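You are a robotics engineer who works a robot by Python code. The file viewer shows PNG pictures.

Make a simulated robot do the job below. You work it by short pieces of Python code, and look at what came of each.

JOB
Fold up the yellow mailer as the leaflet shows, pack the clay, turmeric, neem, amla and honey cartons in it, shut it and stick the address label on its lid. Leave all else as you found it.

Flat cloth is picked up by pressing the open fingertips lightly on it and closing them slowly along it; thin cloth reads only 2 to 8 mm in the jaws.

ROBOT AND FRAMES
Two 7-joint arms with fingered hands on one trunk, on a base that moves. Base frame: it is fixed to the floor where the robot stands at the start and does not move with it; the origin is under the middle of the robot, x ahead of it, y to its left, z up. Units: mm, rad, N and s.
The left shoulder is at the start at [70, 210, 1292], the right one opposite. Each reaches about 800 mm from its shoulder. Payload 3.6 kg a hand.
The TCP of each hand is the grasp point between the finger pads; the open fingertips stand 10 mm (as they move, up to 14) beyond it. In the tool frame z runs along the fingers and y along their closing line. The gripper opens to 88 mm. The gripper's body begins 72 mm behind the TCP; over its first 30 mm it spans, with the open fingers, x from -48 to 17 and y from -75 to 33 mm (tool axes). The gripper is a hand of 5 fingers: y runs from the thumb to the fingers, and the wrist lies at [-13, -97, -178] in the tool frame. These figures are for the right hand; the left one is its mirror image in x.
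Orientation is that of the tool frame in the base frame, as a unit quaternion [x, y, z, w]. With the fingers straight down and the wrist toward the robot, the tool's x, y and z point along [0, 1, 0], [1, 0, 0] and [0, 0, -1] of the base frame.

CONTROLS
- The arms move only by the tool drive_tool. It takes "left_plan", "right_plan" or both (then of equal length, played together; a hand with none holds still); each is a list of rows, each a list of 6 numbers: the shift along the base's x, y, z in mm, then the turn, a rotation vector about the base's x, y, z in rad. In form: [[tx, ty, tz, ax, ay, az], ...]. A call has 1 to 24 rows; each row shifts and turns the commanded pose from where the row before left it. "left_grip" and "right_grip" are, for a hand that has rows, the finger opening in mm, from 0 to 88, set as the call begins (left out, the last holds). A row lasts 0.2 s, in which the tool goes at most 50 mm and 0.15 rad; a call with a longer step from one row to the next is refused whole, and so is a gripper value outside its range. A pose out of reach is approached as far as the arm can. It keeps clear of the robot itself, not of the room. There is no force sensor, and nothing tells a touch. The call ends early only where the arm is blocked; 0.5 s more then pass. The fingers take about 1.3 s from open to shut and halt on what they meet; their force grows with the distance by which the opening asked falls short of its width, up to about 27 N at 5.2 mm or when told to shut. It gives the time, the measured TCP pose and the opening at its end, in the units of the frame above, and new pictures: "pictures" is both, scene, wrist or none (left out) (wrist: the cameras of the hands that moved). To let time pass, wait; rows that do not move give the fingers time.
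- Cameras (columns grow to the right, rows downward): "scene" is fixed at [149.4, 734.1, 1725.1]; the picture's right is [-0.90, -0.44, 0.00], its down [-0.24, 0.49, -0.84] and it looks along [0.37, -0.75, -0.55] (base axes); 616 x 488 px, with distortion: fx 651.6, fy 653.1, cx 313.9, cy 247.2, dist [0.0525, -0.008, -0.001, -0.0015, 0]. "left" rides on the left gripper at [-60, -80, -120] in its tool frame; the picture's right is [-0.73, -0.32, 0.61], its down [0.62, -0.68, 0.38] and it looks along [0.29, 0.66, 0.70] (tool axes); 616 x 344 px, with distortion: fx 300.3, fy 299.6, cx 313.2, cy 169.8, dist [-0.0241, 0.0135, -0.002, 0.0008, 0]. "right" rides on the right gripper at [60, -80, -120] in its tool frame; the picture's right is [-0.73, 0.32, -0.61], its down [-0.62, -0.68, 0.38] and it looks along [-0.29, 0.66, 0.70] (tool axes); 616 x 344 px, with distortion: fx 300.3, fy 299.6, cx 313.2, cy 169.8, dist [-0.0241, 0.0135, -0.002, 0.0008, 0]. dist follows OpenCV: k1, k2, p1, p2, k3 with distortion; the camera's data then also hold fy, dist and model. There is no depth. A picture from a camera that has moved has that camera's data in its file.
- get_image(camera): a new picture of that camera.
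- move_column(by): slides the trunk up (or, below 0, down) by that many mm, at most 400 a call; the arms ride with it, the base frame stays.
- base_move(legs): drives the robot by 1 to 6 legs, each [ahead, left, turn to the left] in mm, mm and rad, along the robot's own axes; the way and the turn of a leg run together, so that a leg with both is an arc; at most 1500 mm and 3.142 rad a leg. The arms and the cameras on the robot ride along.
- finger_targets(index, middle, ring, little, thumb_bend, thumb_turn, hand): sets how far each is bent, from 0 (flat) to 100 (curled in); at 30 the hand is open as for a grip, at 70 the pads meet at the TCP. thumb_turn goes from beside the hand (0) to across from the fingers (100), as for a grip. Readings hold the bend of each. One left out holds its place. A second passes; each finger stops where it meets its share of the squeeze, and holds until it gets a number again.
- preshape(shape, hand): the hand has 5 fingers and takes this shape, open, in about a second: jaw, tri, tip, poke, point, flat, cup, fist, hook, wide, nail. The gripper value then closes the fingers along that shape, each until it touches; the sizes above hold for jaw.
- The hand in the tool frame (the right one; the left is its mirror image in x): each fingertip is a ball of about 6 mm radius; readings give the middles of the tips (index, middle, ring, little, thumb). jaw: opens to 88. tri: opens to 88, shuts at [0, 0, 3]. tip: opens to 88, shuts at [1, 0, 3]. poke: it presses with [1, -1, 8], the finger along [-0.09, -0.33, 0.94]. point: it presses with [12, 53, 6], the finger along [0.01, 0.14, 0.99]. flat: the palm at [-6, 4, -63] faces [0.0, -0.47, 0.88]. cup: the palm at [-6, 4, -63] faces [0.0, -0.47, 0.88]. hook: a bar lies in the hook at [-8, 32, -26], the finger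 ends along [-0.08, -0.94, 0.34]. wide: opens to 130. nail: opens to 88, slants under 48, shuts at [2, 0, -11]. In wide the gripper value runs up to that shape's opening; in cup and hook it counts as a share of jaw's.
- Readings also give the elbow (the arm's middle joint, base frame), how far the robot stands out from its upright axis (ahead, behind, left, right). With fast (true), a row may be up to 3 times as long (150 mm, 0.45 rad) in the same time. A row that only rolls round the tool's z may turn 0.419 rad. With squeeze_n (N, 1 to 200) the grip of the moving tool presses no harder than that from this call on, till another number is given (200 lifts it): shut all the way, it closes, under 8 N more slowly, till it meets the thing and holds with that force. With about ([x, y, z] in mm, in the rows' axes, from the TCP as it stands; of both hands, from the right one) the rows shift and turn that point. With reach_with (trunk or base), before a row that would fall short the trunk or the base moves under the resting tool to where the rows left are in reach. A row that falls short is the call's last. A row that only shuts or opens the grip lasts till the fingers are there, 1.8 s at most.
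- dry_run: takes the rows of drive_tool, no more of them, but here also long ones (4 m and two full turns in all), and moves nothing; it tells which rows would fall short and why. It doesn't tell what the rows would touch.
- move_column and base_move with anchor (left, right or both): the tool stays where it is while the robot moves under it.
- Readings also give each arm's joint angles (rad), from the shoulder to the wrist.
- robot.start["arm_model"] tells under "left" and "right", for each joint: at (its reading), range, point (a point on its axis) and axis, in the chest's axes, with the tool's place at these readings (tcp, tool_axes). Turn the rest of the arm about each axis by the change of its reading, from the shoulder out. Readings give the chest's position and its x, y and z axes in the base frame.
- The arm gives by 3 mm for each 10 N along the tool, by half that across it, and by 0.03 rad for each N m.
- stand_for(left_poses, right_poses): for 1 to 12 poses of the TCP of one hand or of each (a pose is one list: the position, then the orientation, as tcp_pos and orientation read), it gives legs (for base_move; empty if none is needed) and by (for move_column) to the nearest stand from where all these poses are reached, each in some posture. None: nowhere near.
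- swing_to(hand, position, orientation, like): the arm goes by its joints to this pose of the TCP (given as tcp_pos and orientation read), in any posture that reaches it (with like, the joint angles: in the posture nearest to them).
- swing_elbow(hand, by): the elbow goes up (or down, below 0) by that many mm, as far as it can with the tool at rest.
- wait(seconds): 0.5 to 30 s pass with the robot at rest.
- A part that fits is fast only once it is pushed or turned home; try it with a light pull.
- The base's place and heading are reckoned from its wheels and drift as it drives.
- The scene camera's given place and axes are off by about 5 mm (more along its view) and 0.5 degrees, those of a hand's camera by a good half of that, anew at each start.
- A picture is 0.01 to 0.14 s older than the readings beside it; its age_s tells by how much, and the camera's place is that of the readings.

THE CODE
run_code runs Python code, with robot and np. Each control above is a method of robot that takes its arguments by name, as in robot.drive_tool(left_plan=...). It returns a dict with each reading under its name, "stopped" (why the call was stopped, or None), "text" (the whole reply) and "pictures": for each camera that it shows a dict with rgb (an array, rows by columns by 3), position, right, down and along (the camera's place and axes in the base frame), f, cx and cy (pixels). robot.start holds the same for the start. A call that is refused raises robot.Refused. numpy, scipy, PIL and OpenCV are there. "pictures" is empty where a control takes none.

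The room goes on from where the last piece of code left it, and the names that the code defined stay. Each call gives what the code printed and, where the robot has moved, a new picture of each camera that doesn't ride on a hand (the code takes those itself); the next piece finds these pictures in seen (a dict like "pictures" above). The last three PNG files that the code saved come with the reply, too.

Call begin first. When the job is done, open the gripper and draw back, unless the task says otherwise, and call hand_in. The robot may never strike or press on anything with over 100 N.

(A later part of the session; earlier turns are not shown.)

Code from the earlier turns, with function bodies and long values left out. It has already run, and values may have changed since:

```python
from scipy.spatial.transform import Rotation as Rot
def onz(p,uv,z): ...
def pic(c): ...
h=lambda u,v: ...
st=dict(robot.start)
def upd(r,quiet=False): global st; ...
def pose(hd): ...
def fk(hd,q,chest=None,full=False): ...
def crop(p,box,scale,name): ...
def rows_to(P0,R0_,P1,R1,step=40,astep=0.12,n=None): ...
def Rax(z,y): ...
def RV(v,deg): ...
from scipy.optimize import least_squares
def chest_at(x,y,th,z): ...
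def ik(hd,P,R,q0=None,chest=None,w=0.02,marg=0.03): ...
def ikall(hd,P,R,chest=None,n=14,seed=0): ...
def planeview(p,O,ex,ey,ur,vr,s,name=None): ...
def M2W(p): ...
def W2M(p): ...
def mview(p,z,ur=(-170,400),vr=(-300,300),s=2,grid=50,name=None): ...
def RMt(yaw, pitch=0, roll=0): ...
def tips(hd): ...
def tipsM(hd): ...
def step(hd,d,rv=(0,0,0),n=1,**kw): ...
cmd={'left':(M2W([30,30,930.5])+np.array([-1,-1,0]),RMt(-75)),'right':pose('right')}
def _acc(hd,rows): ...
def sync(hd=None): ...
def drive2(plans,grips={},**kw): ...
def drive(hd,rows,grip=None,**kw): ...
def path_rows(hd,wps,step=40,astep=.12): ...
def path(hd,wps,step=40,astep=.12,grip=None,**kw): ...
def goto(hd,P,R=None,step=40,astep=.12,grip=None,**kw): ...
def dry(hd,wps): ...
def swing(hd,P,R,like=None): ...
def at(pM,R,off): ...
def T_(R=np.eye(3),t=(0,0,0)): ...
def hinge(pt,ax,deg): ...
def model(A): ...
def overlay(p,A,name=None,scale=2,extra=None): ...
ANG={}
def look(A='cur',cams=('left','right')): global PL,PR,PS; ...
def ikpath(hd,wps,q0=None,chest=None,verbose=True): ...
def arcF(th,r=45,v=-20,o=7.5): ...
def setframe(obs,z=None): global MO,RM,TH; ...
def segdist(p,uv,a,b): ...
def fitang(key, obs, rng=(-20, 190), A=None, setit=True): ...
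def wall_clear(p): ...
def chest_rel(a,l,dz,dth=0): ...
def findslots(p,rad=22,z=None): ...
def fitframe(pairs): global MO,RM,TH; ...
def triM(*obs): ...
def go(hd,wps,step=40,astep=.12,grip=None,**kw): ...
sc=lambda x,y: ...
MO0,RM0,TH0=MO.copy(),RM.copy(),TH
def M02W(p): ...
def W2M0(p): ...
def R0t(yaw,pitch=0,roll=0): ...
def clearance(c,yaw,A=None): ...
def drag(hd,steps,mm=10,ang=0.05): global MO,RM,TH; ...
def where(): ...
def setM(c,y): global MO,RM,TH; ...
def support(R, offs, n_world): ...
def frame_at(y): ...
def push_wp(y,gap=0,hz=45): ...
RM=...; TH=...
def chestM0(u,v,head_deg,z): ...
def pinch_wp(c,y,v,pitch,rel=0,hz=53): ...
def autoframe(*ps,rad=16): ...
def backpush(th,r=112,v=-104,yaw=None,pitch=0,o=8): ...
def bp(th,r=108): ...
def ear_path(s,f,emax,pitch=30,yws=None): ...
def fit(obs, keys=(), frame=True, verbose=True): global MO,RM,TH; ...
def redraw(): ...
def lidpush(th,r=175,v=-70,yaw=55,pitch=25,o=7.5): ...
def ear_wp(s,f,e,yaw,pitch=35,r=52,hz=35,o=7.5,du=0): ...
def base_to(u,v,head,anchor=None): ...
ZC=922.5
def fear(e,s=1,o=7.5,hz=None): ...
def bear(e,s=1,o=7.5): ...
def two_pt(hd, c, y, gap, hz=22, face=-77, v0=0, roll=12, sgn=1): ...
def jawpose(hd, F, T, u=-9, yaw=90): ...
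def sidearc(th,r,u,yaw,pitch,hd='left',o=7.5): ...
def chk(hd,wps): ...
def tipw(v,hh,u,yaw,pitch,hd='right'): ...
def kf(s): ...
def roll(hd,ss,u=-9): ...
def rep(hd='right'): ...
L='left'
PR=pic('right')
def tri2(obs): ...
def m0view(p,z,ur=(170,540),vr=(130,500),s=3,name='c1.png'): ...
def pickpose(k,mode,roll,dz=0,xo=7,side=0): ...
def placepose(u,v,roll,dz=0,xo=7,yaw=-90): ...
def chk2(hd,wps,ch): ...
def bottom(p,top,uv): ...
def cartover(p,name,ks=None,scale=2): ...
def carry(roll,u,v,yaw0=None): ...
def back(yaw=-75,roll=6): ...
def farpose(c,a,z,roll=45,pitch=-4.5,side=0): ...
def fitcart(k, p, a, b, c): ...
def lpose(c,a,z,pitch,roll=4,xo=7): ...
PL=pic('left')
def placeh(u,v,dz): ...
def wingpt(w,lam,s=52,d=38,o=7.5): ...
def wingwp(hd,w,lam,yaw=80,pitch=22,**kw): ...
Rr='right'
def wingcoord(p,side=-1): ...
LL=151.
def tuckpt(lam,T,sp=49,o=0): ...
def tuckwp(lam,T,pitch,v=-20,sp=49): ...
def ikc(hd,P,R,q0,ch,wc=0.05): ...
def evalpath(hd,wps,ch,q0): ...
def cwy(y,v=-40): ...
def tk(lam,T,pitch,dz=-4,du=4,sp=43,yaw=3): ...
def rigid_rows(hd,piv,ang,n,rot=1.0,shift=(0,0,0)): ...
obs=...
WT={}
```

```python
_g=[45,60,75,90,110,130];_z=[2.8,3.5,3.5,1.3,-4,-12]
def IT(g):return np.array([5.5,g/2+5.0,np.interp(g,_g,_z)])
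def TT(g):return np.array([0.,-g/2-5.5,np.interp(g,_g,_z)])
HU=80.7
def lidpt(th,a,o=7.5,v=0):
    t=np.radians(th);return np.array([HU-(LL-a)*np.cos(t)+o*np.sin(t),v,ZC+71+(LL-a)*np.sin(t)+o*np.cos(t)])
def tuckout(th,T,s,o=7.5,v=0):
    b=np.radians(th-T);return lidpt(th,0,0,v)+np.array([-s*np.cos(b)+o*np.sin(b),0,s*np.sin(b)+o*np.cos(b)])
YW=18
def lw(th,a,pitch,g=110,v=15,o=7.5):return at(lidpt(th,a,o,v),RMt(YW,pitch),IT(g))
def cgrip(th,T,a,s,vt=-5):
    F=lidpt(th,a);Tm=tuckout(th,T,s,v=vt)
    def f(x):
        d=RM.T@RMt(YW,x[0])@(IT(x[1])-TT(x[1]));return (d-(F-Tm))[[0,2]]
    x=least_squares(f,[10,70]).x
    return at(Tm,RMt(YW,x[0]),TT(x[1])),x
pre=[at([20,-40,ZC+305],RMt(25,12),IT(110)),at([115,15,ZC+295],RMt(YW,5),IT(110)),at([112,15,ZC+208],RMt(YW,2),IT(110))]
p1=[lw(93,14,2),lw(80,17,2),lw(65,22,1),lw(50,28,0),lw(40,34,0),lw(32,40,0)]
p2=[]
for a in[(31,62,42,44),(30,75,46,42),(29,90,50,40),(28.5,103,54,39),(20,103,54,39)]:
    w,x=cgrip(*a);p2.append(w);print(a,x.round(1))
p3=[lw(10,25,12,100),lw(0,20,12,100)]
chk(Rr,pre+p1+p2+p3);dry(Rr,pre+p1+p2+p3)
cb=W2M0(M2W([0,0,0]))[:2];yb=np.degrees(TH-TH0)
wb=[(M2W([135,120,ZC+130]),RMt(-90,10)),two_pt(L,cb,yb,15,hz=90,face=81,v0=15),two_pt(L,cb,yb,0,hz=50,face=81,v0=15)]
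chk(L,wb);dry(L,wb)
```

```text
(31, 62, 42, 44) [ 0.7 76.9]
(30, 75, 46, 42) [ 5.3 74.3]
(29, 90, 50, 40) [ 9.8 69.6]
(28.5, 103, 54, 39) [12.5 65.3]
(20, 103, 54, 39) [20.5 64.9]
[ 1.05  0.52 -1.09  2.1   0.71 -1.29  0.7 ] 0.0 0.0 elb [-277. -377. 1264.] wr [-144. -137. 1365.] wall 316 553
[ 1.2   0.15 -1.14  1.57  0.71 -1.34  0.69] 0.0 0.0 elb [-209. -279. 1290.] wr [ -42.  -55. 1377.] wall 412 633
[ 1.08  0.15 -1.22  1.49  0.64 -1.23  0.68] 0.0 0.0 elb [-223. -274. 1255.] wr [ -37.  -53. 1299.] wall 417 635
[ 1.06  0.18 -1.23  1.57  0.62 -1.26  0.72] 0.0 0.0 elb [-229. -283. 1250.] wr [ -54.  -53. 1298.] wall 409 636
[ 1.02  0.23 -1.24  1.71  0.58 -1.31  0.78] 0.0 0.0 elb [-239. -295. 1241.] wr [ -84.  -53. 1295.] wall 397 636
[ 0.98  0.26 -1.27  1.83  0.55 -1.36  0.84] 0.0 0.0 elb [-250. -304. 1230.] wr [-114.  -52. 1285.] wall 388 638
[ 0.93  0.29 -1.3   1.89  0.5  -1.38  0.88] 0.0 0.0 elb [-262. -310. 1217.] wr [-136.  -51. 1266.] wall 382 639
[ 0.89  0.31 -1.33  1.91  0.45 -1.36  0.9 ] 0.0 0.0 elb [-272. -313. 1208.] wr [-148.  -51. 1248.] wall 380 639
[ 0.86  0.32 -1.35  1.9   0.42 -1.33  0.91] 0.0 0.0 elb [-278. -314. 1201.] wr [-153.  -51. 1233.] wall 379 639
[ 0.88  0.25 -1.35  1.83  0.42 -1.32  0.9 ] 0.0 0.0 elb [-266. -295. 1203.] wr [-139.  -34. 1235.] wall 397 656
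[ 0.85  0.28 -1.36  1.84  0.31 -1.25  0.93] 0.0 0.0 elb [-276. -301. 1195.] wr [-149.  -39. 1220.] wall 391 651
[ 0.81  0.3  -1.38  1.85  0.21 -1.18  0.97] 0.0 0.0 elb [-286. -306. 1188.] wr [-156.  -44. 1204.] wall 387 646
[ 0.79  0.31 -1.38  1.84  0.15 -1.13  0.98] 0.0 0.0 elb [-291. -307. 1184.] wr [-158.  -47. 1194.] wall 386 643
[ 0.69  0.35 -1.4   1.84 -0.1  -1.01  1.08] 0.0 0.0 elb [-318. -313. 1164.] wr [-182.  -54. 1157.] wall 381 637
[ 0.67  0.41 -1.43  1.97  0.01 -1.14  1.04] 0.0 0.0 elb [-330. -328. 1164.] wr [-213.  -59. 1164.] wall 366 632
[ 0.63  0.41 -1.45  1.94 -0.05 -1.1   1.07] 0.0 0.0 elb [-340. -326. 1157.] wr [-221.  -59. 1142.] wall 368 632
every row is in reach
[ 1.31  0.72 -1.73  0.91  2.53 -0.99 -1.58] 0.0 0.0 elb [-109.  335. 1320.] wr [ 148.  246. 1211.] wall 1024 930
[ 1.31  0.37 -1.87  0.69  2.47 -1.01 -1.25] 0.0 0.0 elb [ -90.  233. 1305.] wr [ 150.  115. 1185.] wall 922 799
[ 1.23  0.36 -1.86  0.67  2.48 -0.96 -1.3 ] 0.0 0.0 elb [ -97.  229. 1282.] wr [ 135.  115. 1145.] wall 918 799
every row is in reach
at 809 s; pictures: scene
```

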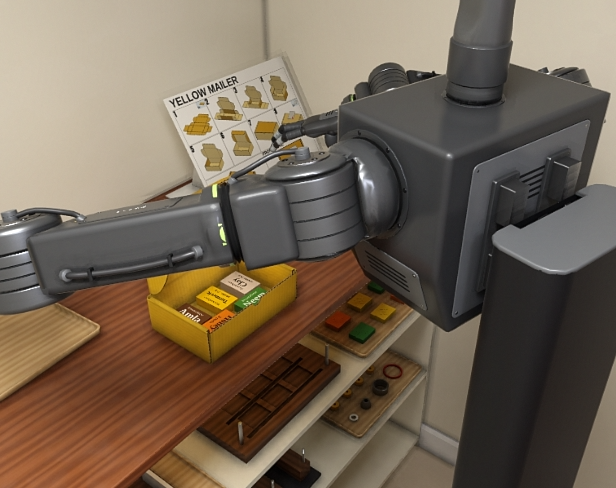

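```python
go(Rr,pre[:2],step=30,astep=.08,grip=110)
rep(Rr)
go(Rr,pre[2:],step=15,astep=.08)
rep(Rr);look(cams=('left','right'))
```

```text
every row is in reach
right off cmd by (M) [-3.1  3.   2.2] 0.009
108.9 idx [112.3  18.1 296.2] mid [117.3   4.6 296.5] th [ -1.1 -24.2 286.7] off [-3.1  3.   2.2]
every row is in reach
right off cmd by (M) [-2.   3.2  1.5] 0.007
108.9 idx [110.2  18.4 209. ] mid [115.3   4.8 209.3] th [ -3.4 -24.2 204.7] off [-2.   3.2  1.5]
at 813 s; pictures: scene, left.png, right.png
```

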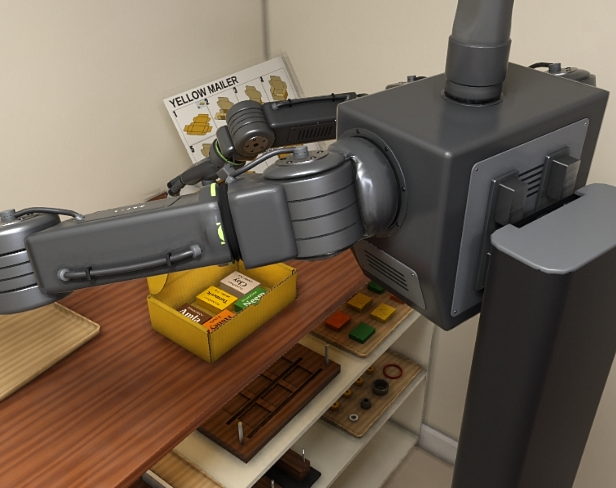

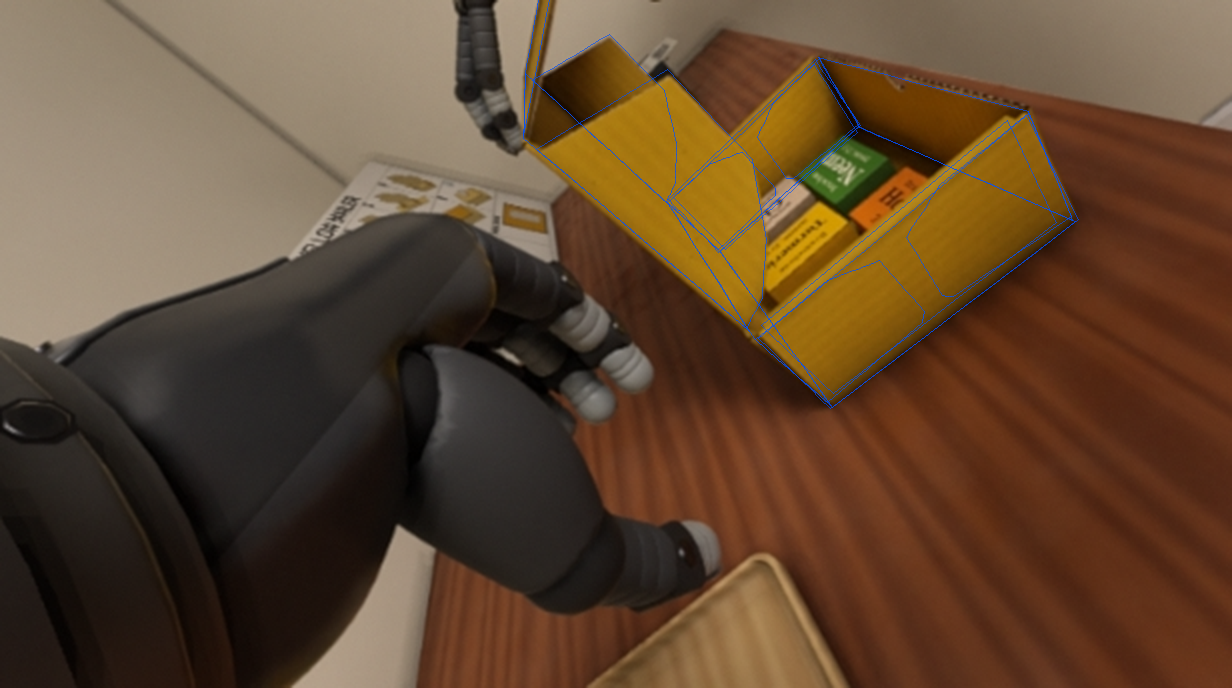

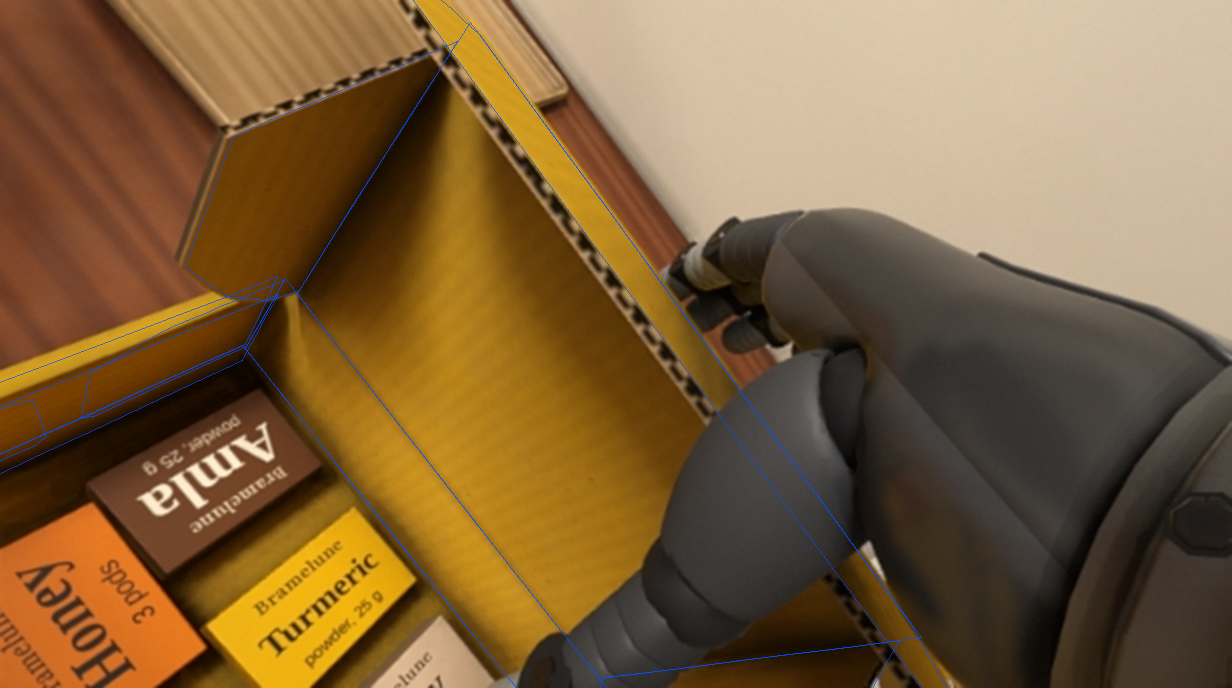

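```python
def lw(th,a,pitch,g=110,v=8,o=7.5):return at(lidpt(th,a,o,v),RMt(YW,pitch),IT(g))
go(Rr,[lw(93,14,2),lw(85,17,2),lw(75,21,2),lw(65,25,1)],step=7,astep=.05)
rep(Rr)
A=dict(ANG);A.update(L=93-65)
look(A,cams=('left','right'))
```

```text
every row is in reach
109.6 idx [ 33.9   9.5 190.1] mid [ 37.1  -4.2 188.8] th [-81.7 -32.6 186.4] off [-2.5  1.5  0.7]
at 816 s; pictures: scene, left.png, right.png
```

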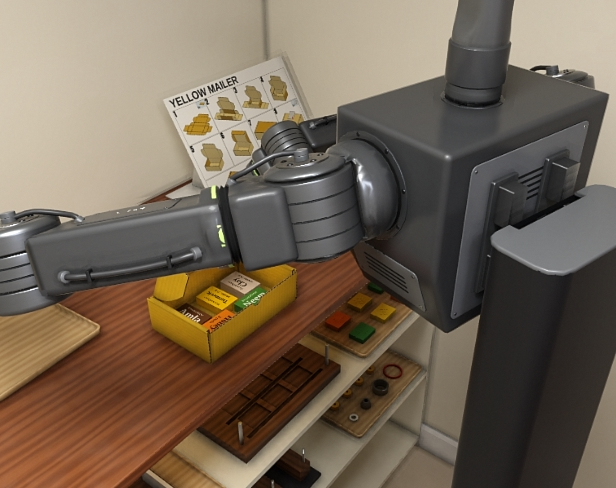

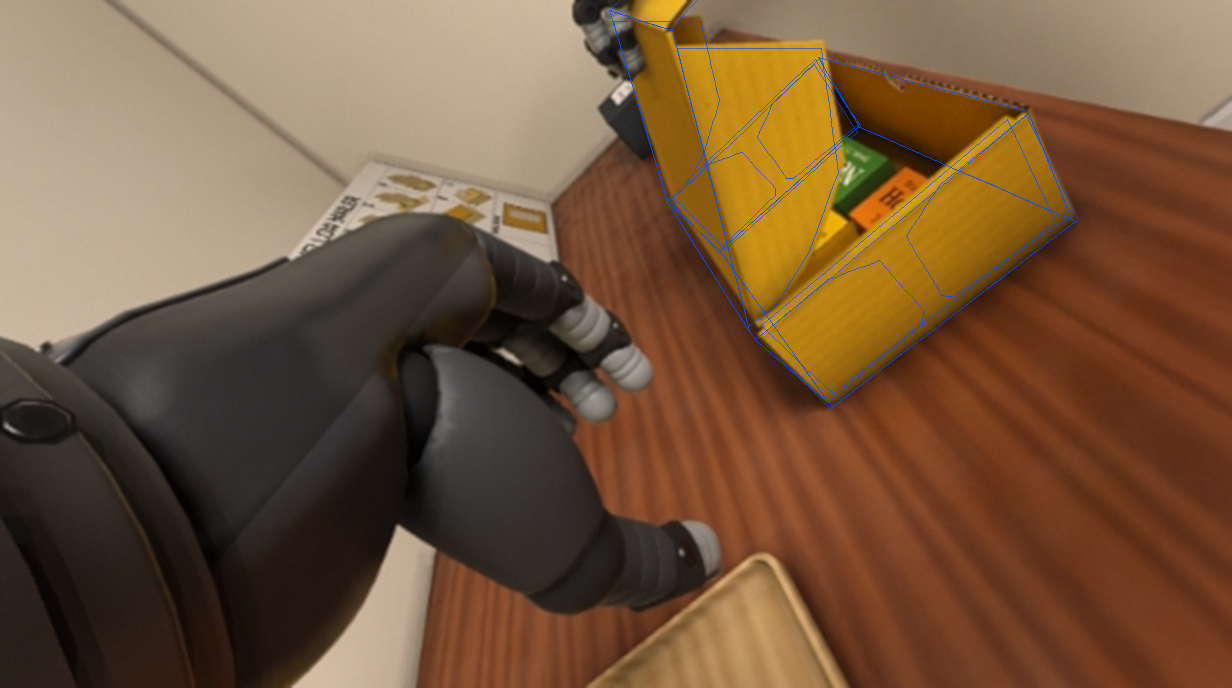

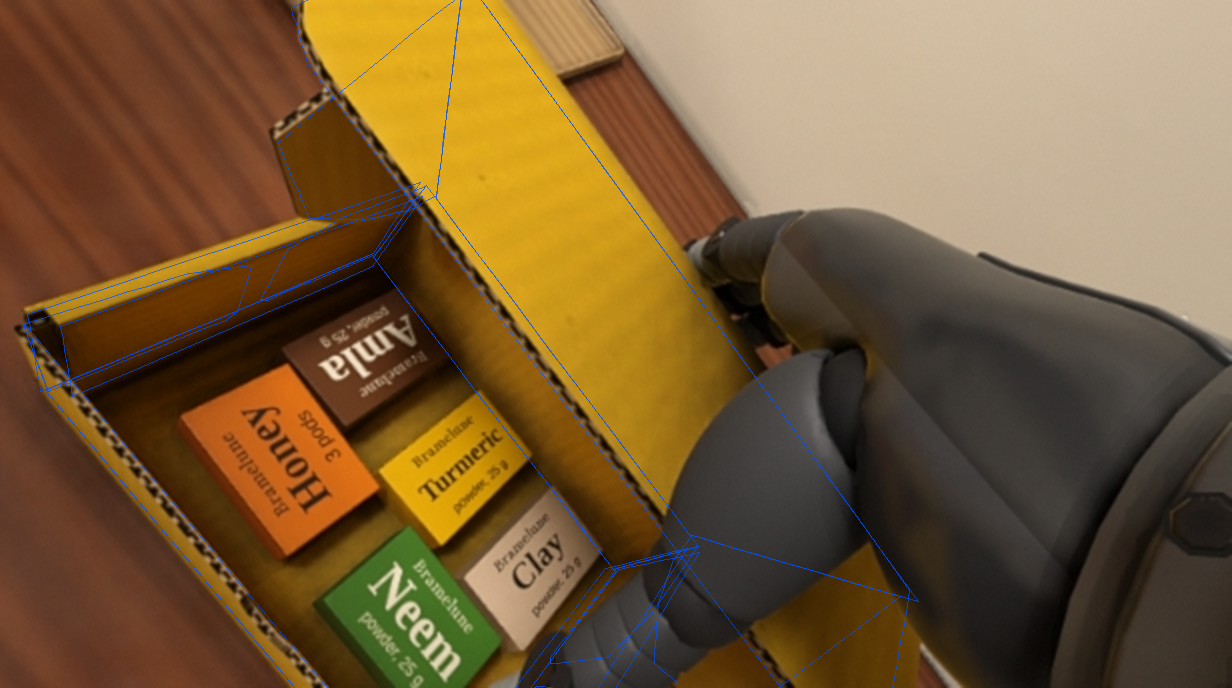

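```python
go(Rr,[lw(56,28,1),lw(48,31,0)],step=6,astep=.05)
rep(Rr)
A=dict(ANG);A.update(L=93-48)
look(A,cams=('left','right'))
```

```text
every row is in reach
108.9 idx [  5.3   8.4 167.1] mid [  9.   -4.9 166.1] th [-110.4  -33.2  167.1] off [-2.4  0.8  1.1]
at 818 s; pictures: scene, left.png, right.png
```

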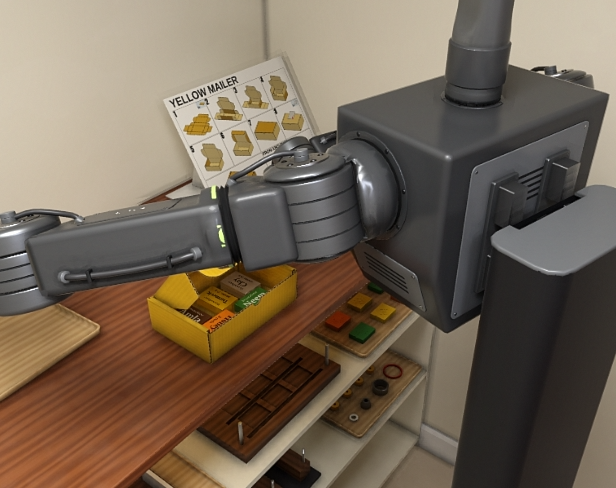

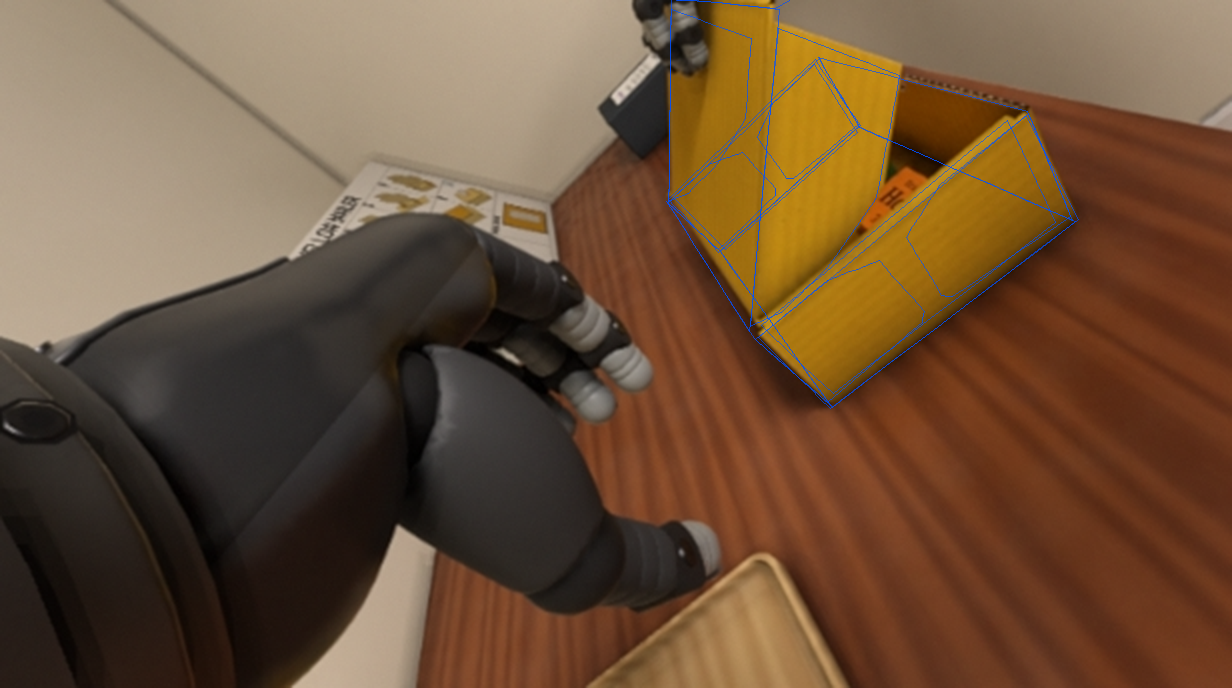

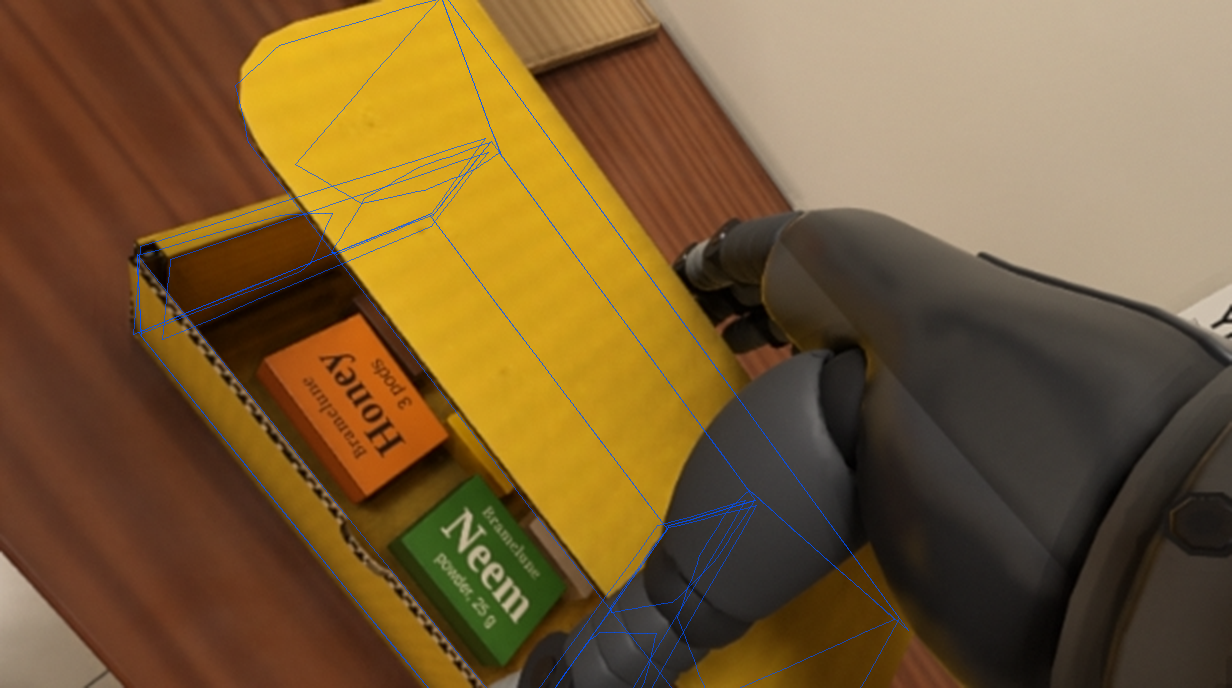

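```python
go(Rr,[lw(42,34,0),lw(36,38,0)],step=5,astep=.05)
rep(Rr)
A=dict(ANG);A.update(L=93-36)
look(A,cams=('left','right'))
PS=pic('scene');crop(PS,(135,230,315,375),6,'c.png')
```

```text
every row is in reach
109.5 idx [ -9.2   9.5 145.6] mid [ -3.9  -4.5 145.6] th [-123.   -32.6  145.5] off [-2.9  1.   2.3]
at 820 s; pictures: scene, left.png, right.png, c.png
```

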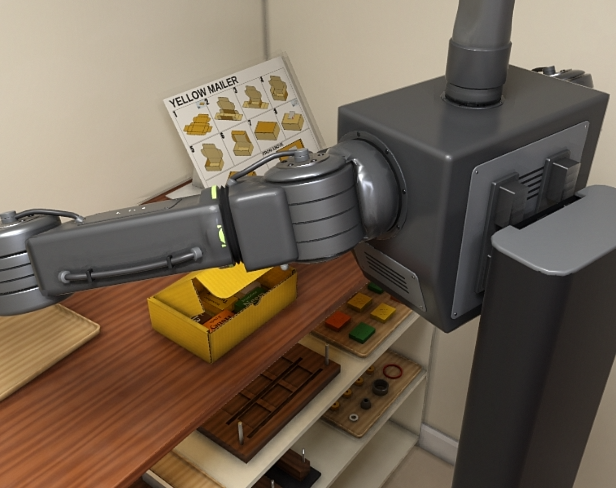

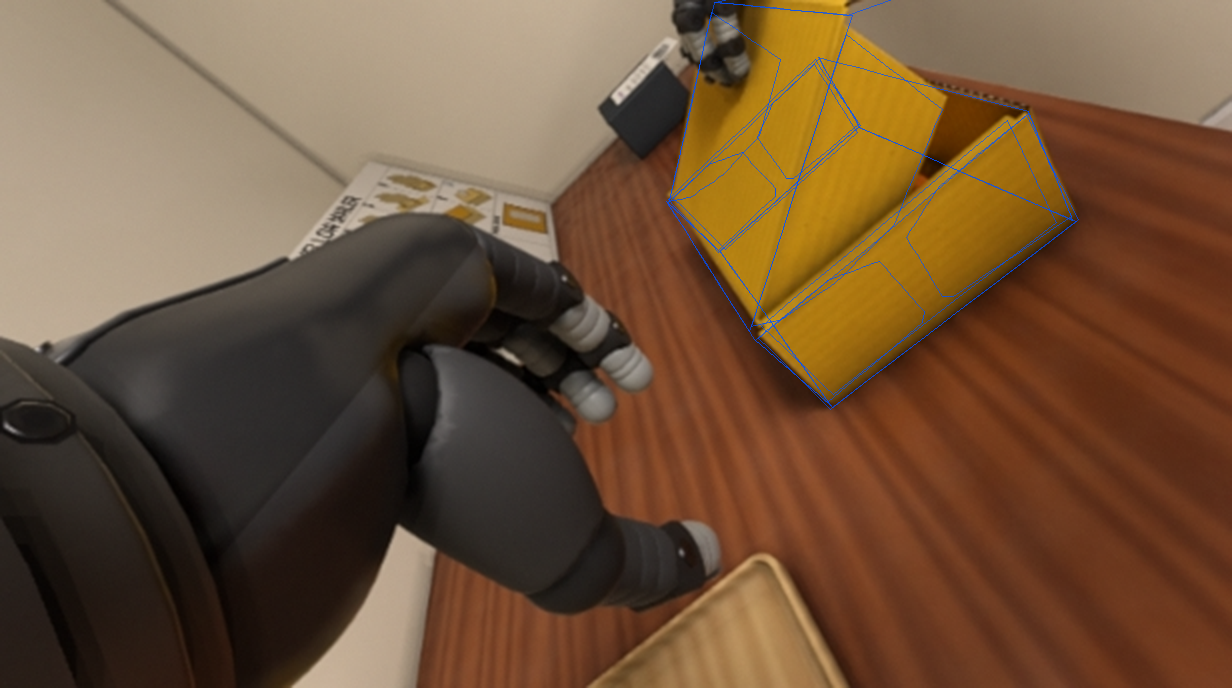

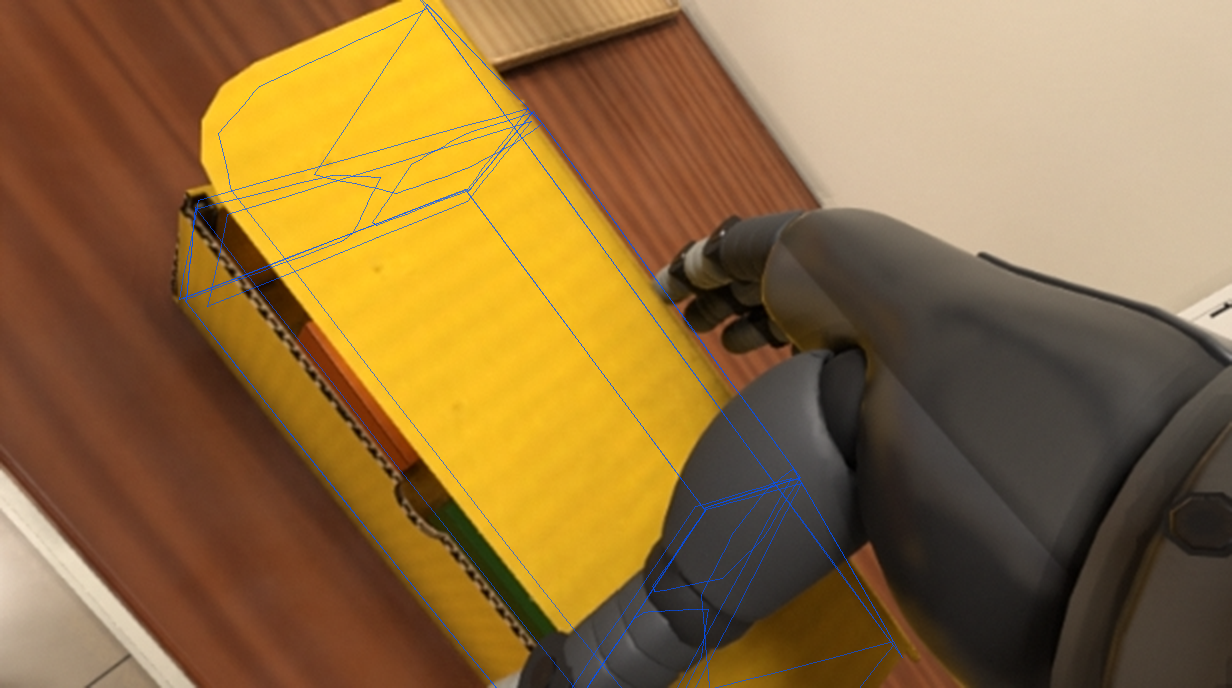

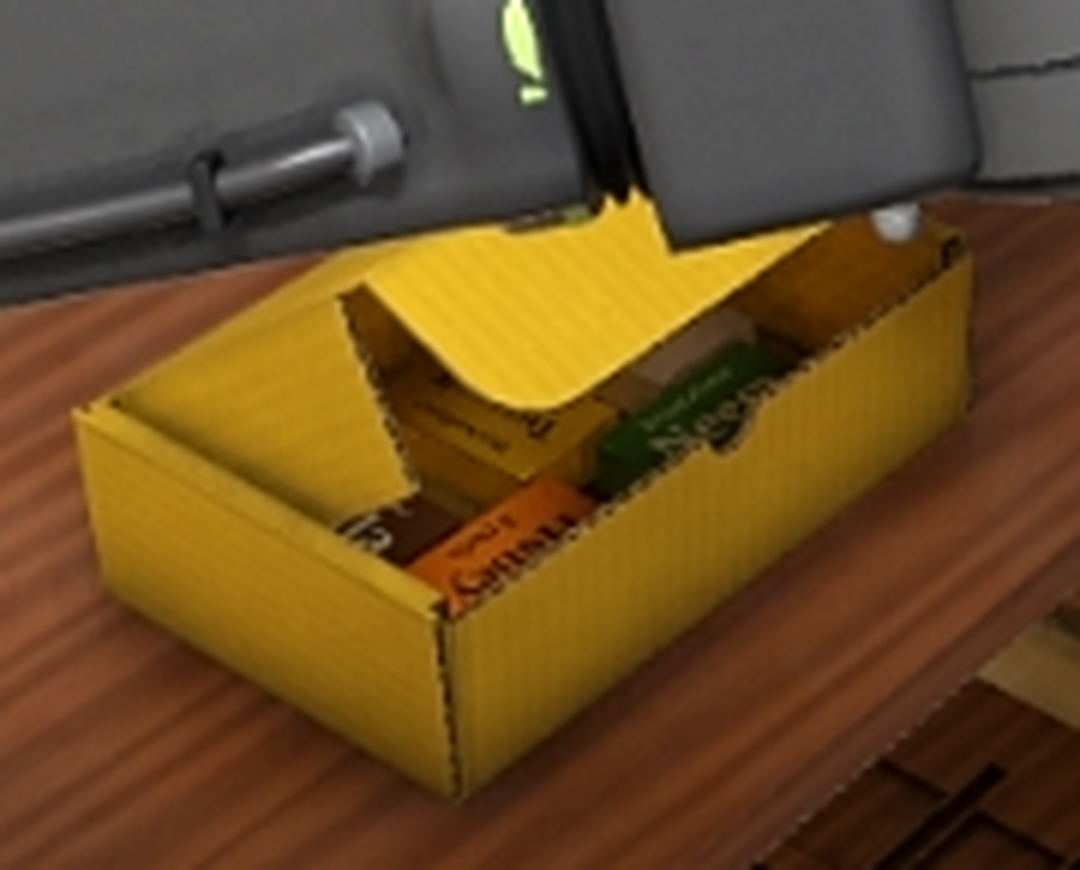

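```python
wl=[(M2W([-20,220,ZC+125]),RMt(-72,22))]
chk(L,wl);go(L,wl,step=35,astep=.1)
look(None,cams=('left',))
crop(PL,(200,0,500,200),4,'c.png')
```

```text
[ 0.89  1.44 -1.53  1.78  2.83 -0.5  -1.84] 0.0 0.0 elb [-260.  497. 1346.] wr [ -56.  373. 1176.] wall 1190 1061
every row is in reach
at 821 s; pictures: scene, left.png, c.png
```

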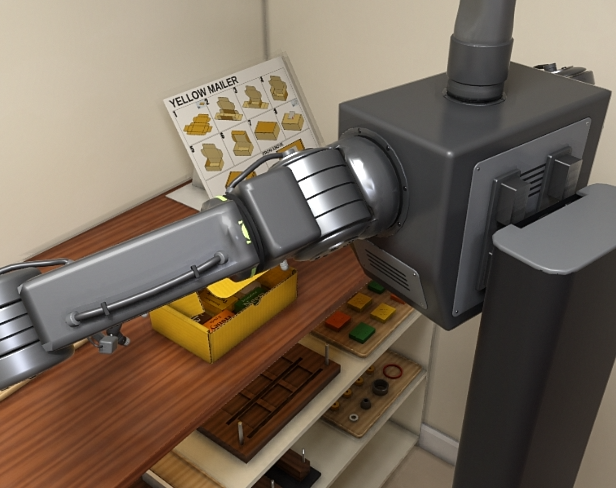

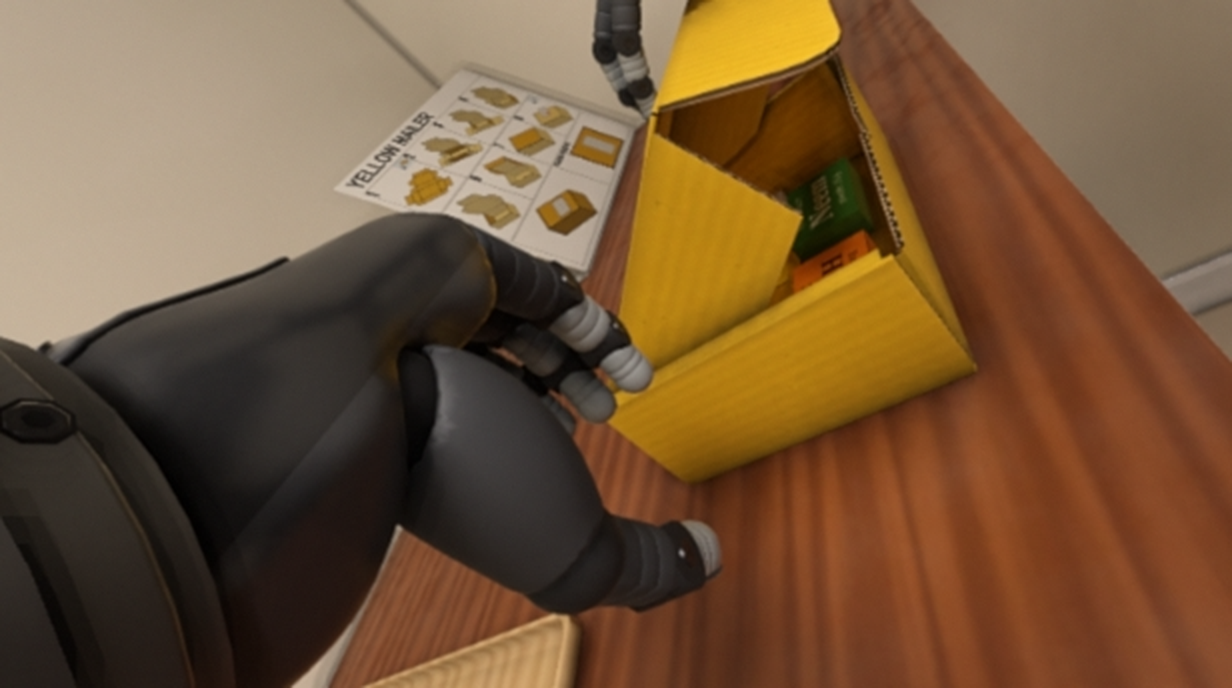

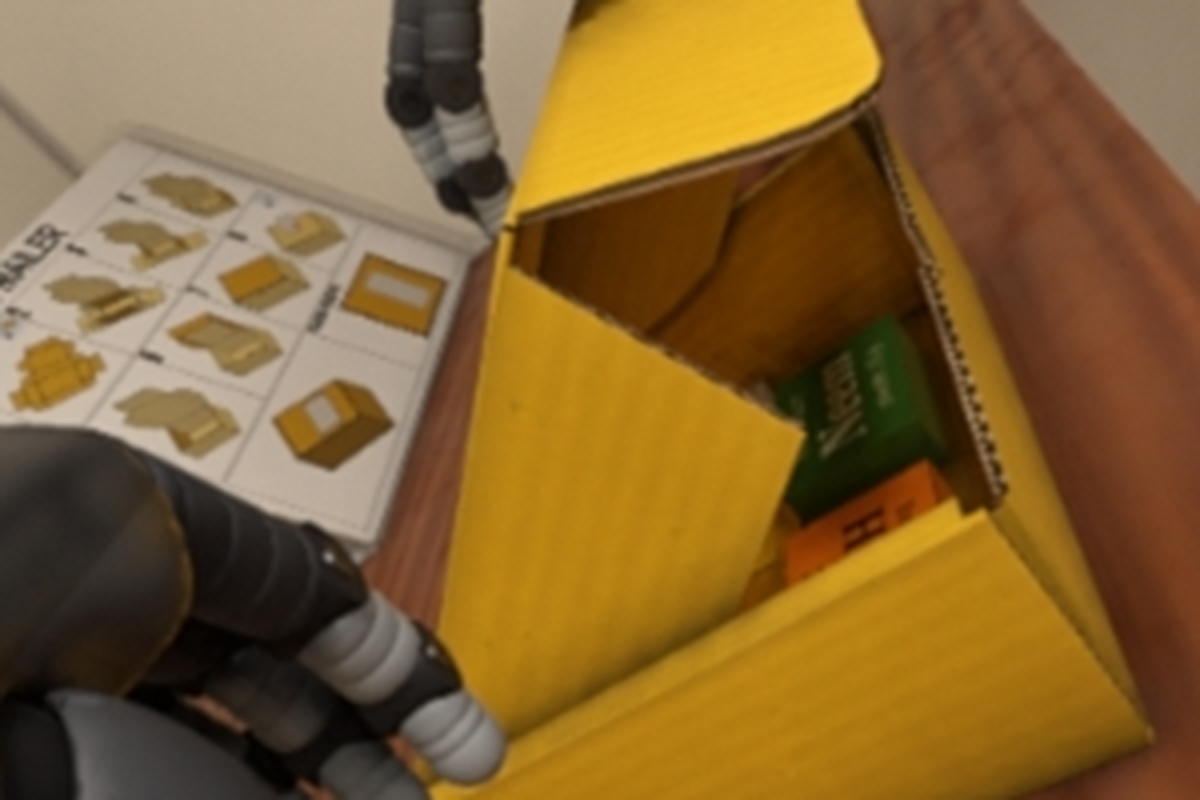

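```python
ANG.update(L=54,T=62)
obs=[(PL,(690,483),(78.5,119.5,-1.5)),(PL,(976,371),(-78.5,119.5,-1.5)),(PL,(898,251),('F',3)),(PL,(652,117),('L',3)),(PL,(802,216),('WL',4)),(PL,(750,85),('T',7,0)),
(PR,(300,292),('T',4,5)),(PR,(500,568),('T',4,5)),(PR,(184,208),('F',3)),(PR,(480,580),('F',2,3)),(PR,(912,657),('L',2))]
fit(obs,['L','T','B','F'],False)
overlay(PR,ANG,'right.png');print('theta',180-ANG['L']-ANG['B'],model(ANG)['L'].round(1),model(ANG)['T'][4].round(1),model(ANG)['F'][2].round(1))
wb=[(M2W([60,220,ZC+135]),RMt(-85,15)),(M2W([150,150,ZC+125]),RMt(-90,8)),two_pt(L,cb,yb,22,hz=95,face=81,v0=15),two_pt(L,cb,yb,10,hz=50,face=81,v0=15)]
go(L,wb,step=25,astep=.1,grip=88)
rep(L);look(cams=('left',))
```

```text
res [4.1 1.5 0.9 1.8 0.9 0.1 0.3 2.8 0.9 0.2 2.3] {'L': 51.7, 'T': 62.0, 'B': 91.0, 'F': 85.3}
centre M0 [42.6 31.6] yaw -6.3
theta 37.30000000000001 [[  75.8  108.   993.5]
 [  75.8 -108.   993.5]
 [ -45.2 -108.  1085.6]
 [ -45.2  108.  1085.6]] [-101.5  -86.  1059.7] [ -82.8 -116.   993.3]
every row is in reach
82.5 idx [ 98.  -33.3  50.8] mid [111.4 -33.4  46.2] th [96.5 65.9 50.6] off [-1.6  0.9  0.5]
at 826 s; pictures: scene, right.png, left.png
```

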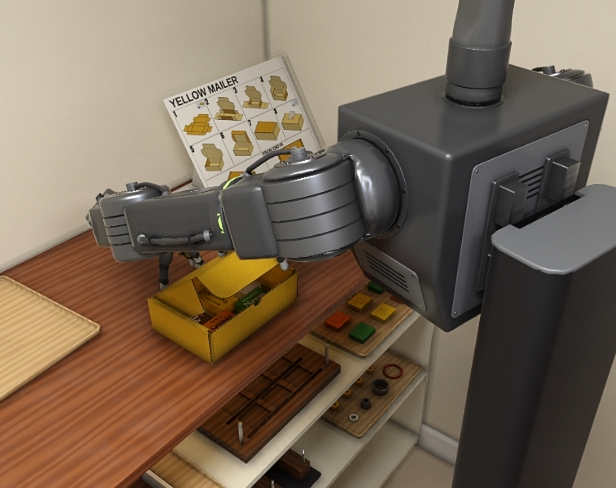

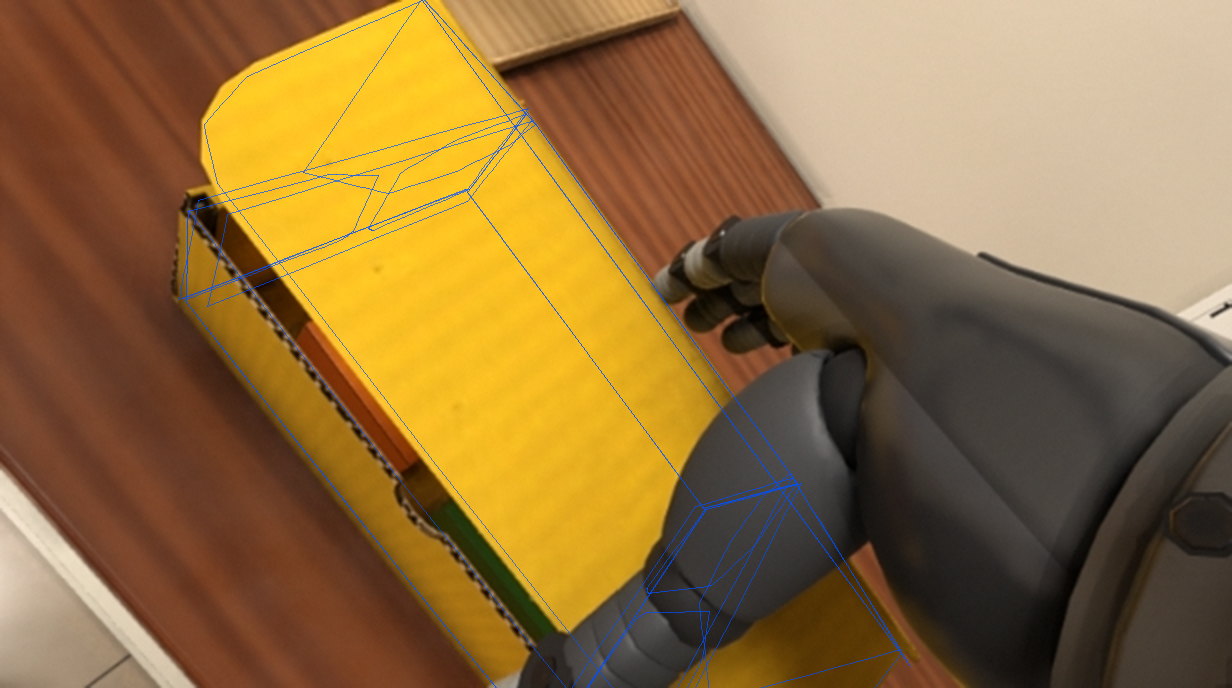

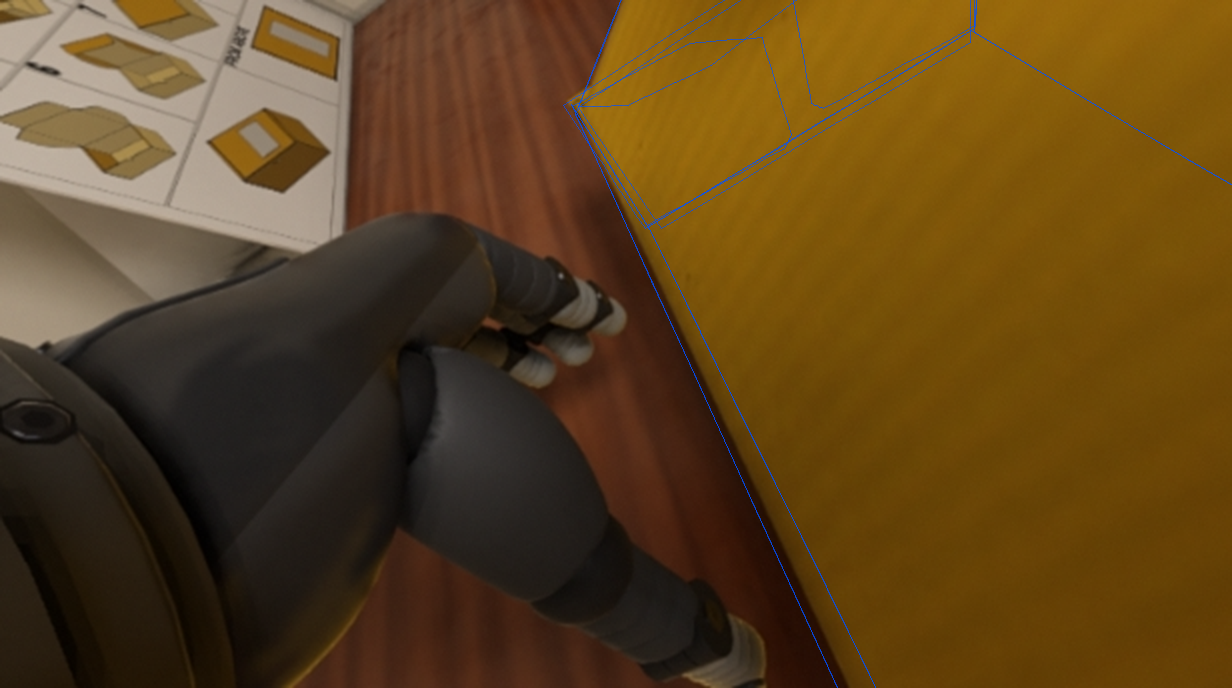

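```python
step(L,RM@np.array([-11.5,0,0]),n=4)
rep(L)
HU=77.5;LL=151.5
CORR=np.array([2.8,0,-1.8])
def cg(th,T,a,s,vt=-8):
    (P,R),x=cgrip(th,T,a,s,vt);return (P+RM@CORR,R),float(x[1])
def lwc(th,a,pitch,g=110,v=8,o=7.5):
    P,R=lw(th,a,pitch,g,v,o);return (P+RM@CORR,R)
go(Rr,[lwc(32,41,0,v=14)],step=4,astep=.05)
rep(Rr)
w,g=cg(31.5,56,42,42);print(g,W2M(w[0])-W2M(cmd[Rr][0]))
# close in small steps, keeping the index on the lid
def cmove(w,g,n=4):
    P0,R0=cmd[Rr];g0=GR[0]
    for k in range(1,n+1):
        f=k/n;Rk=Rot.from_rotvec(Rot.from_matrix(w[1]@R0.T).as_rotvec()*f).as_matrix()@R0
        gk=g0+(g-g0)*f
        path(Rr,[(P0+(w[0]-P0)*f,Rk)],step=50,astep=.14,grip=float(gk));GR[0]=gk
GR=[110.]
cmove(w,g,n=4)
rep(Rr)
A=dict(ANG);A.update(L=180-32-90,B=90)
look(A,cams=('left','right'))
```

```text
82.5 idx [ 86.  -33.9  50.5] mid [ 99.4 -34.   45.9] th [84.5 65.4 50.3] off [-2.1  0.4  0.2]
every row is in reach
right off cmd by (M) [-4.3  1.3  0.6] 0.007
109.8 idx [-13.7  13.9 136.2] mid [ -8.3   1.4 134.4] th [-127.6  -26.1  134.5] off [-4.3  1.3  0.6]
76.65781006716142 [16.388 15.351  8.408]
right off cmd by (M) [-4.1  1.   1.1] 0.008
right off cmd by (M) [-4.5 -0.2  0.6] 0.007
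83.1 idx [ -5.6  24.5 135.7] mid [ -1.9  11.5 133.6] th [-96.8  -8.6 140.1] off [-4.5 -0.2  0.6]
at 831 s; pictures: scene, left.png, right.png
```

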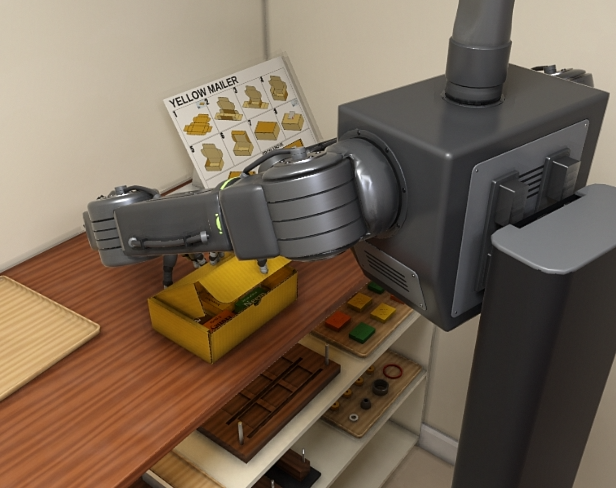

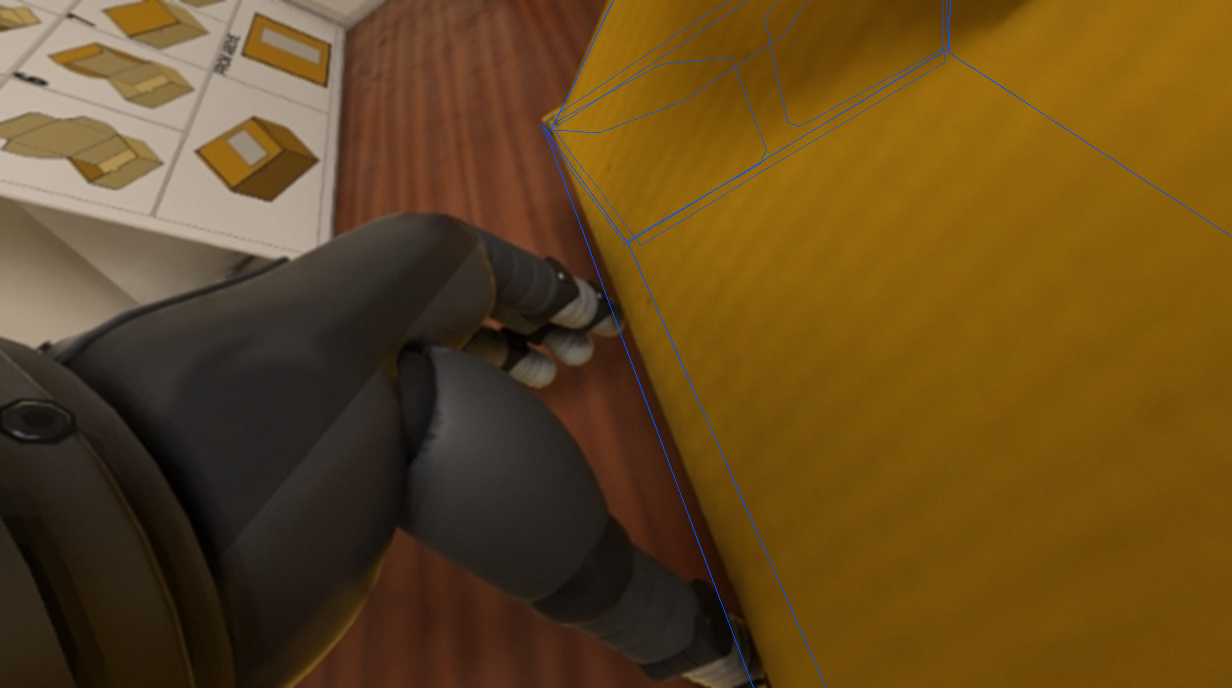

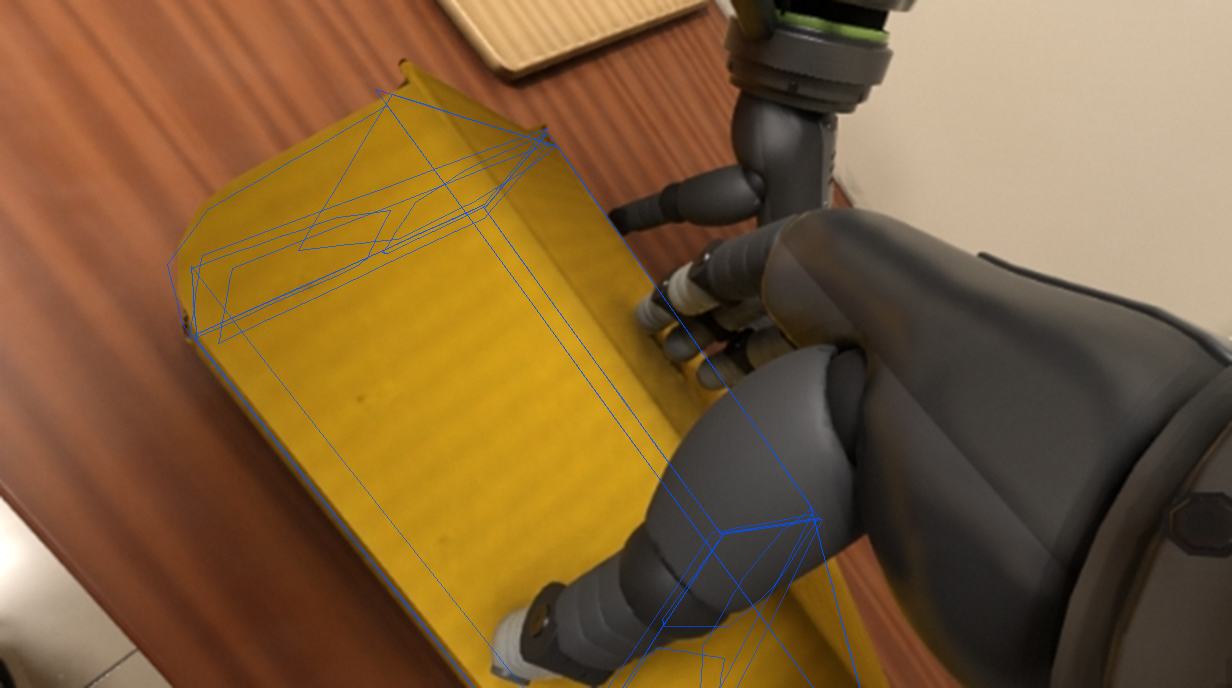

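```python
upd(robot.wait(seconds=1.0));rep(Rr);rep(L);print(st['right_fingertips'])
look(None,cams=('right',))
PS=pic('scene');crop(PS,(135,230,315,375),6,'c.png')
```

```text
77.7 idx [-12.6  22.4 132.7] mid [-10.2   9.3 133.8] th [-89.3  -6.8 137.6] off [-4.5 -0.1  0.7]
82.5 idx [ 85.8 -33.7  50.4] mid [ 99.1 -33.8  45.8] th [84.3 65.5 50.2] off [-2.4  0.5  0.1]
[[3.9, 43.8, 4.1], [-9.4, 42.0, 3.1], [-22.9, 40.5, 0.5], [-36.0, 39.9, -12.0], [-0.6, -38.3, 3.7]]
at 832 s; pictures: scene, right.png, c.png
```

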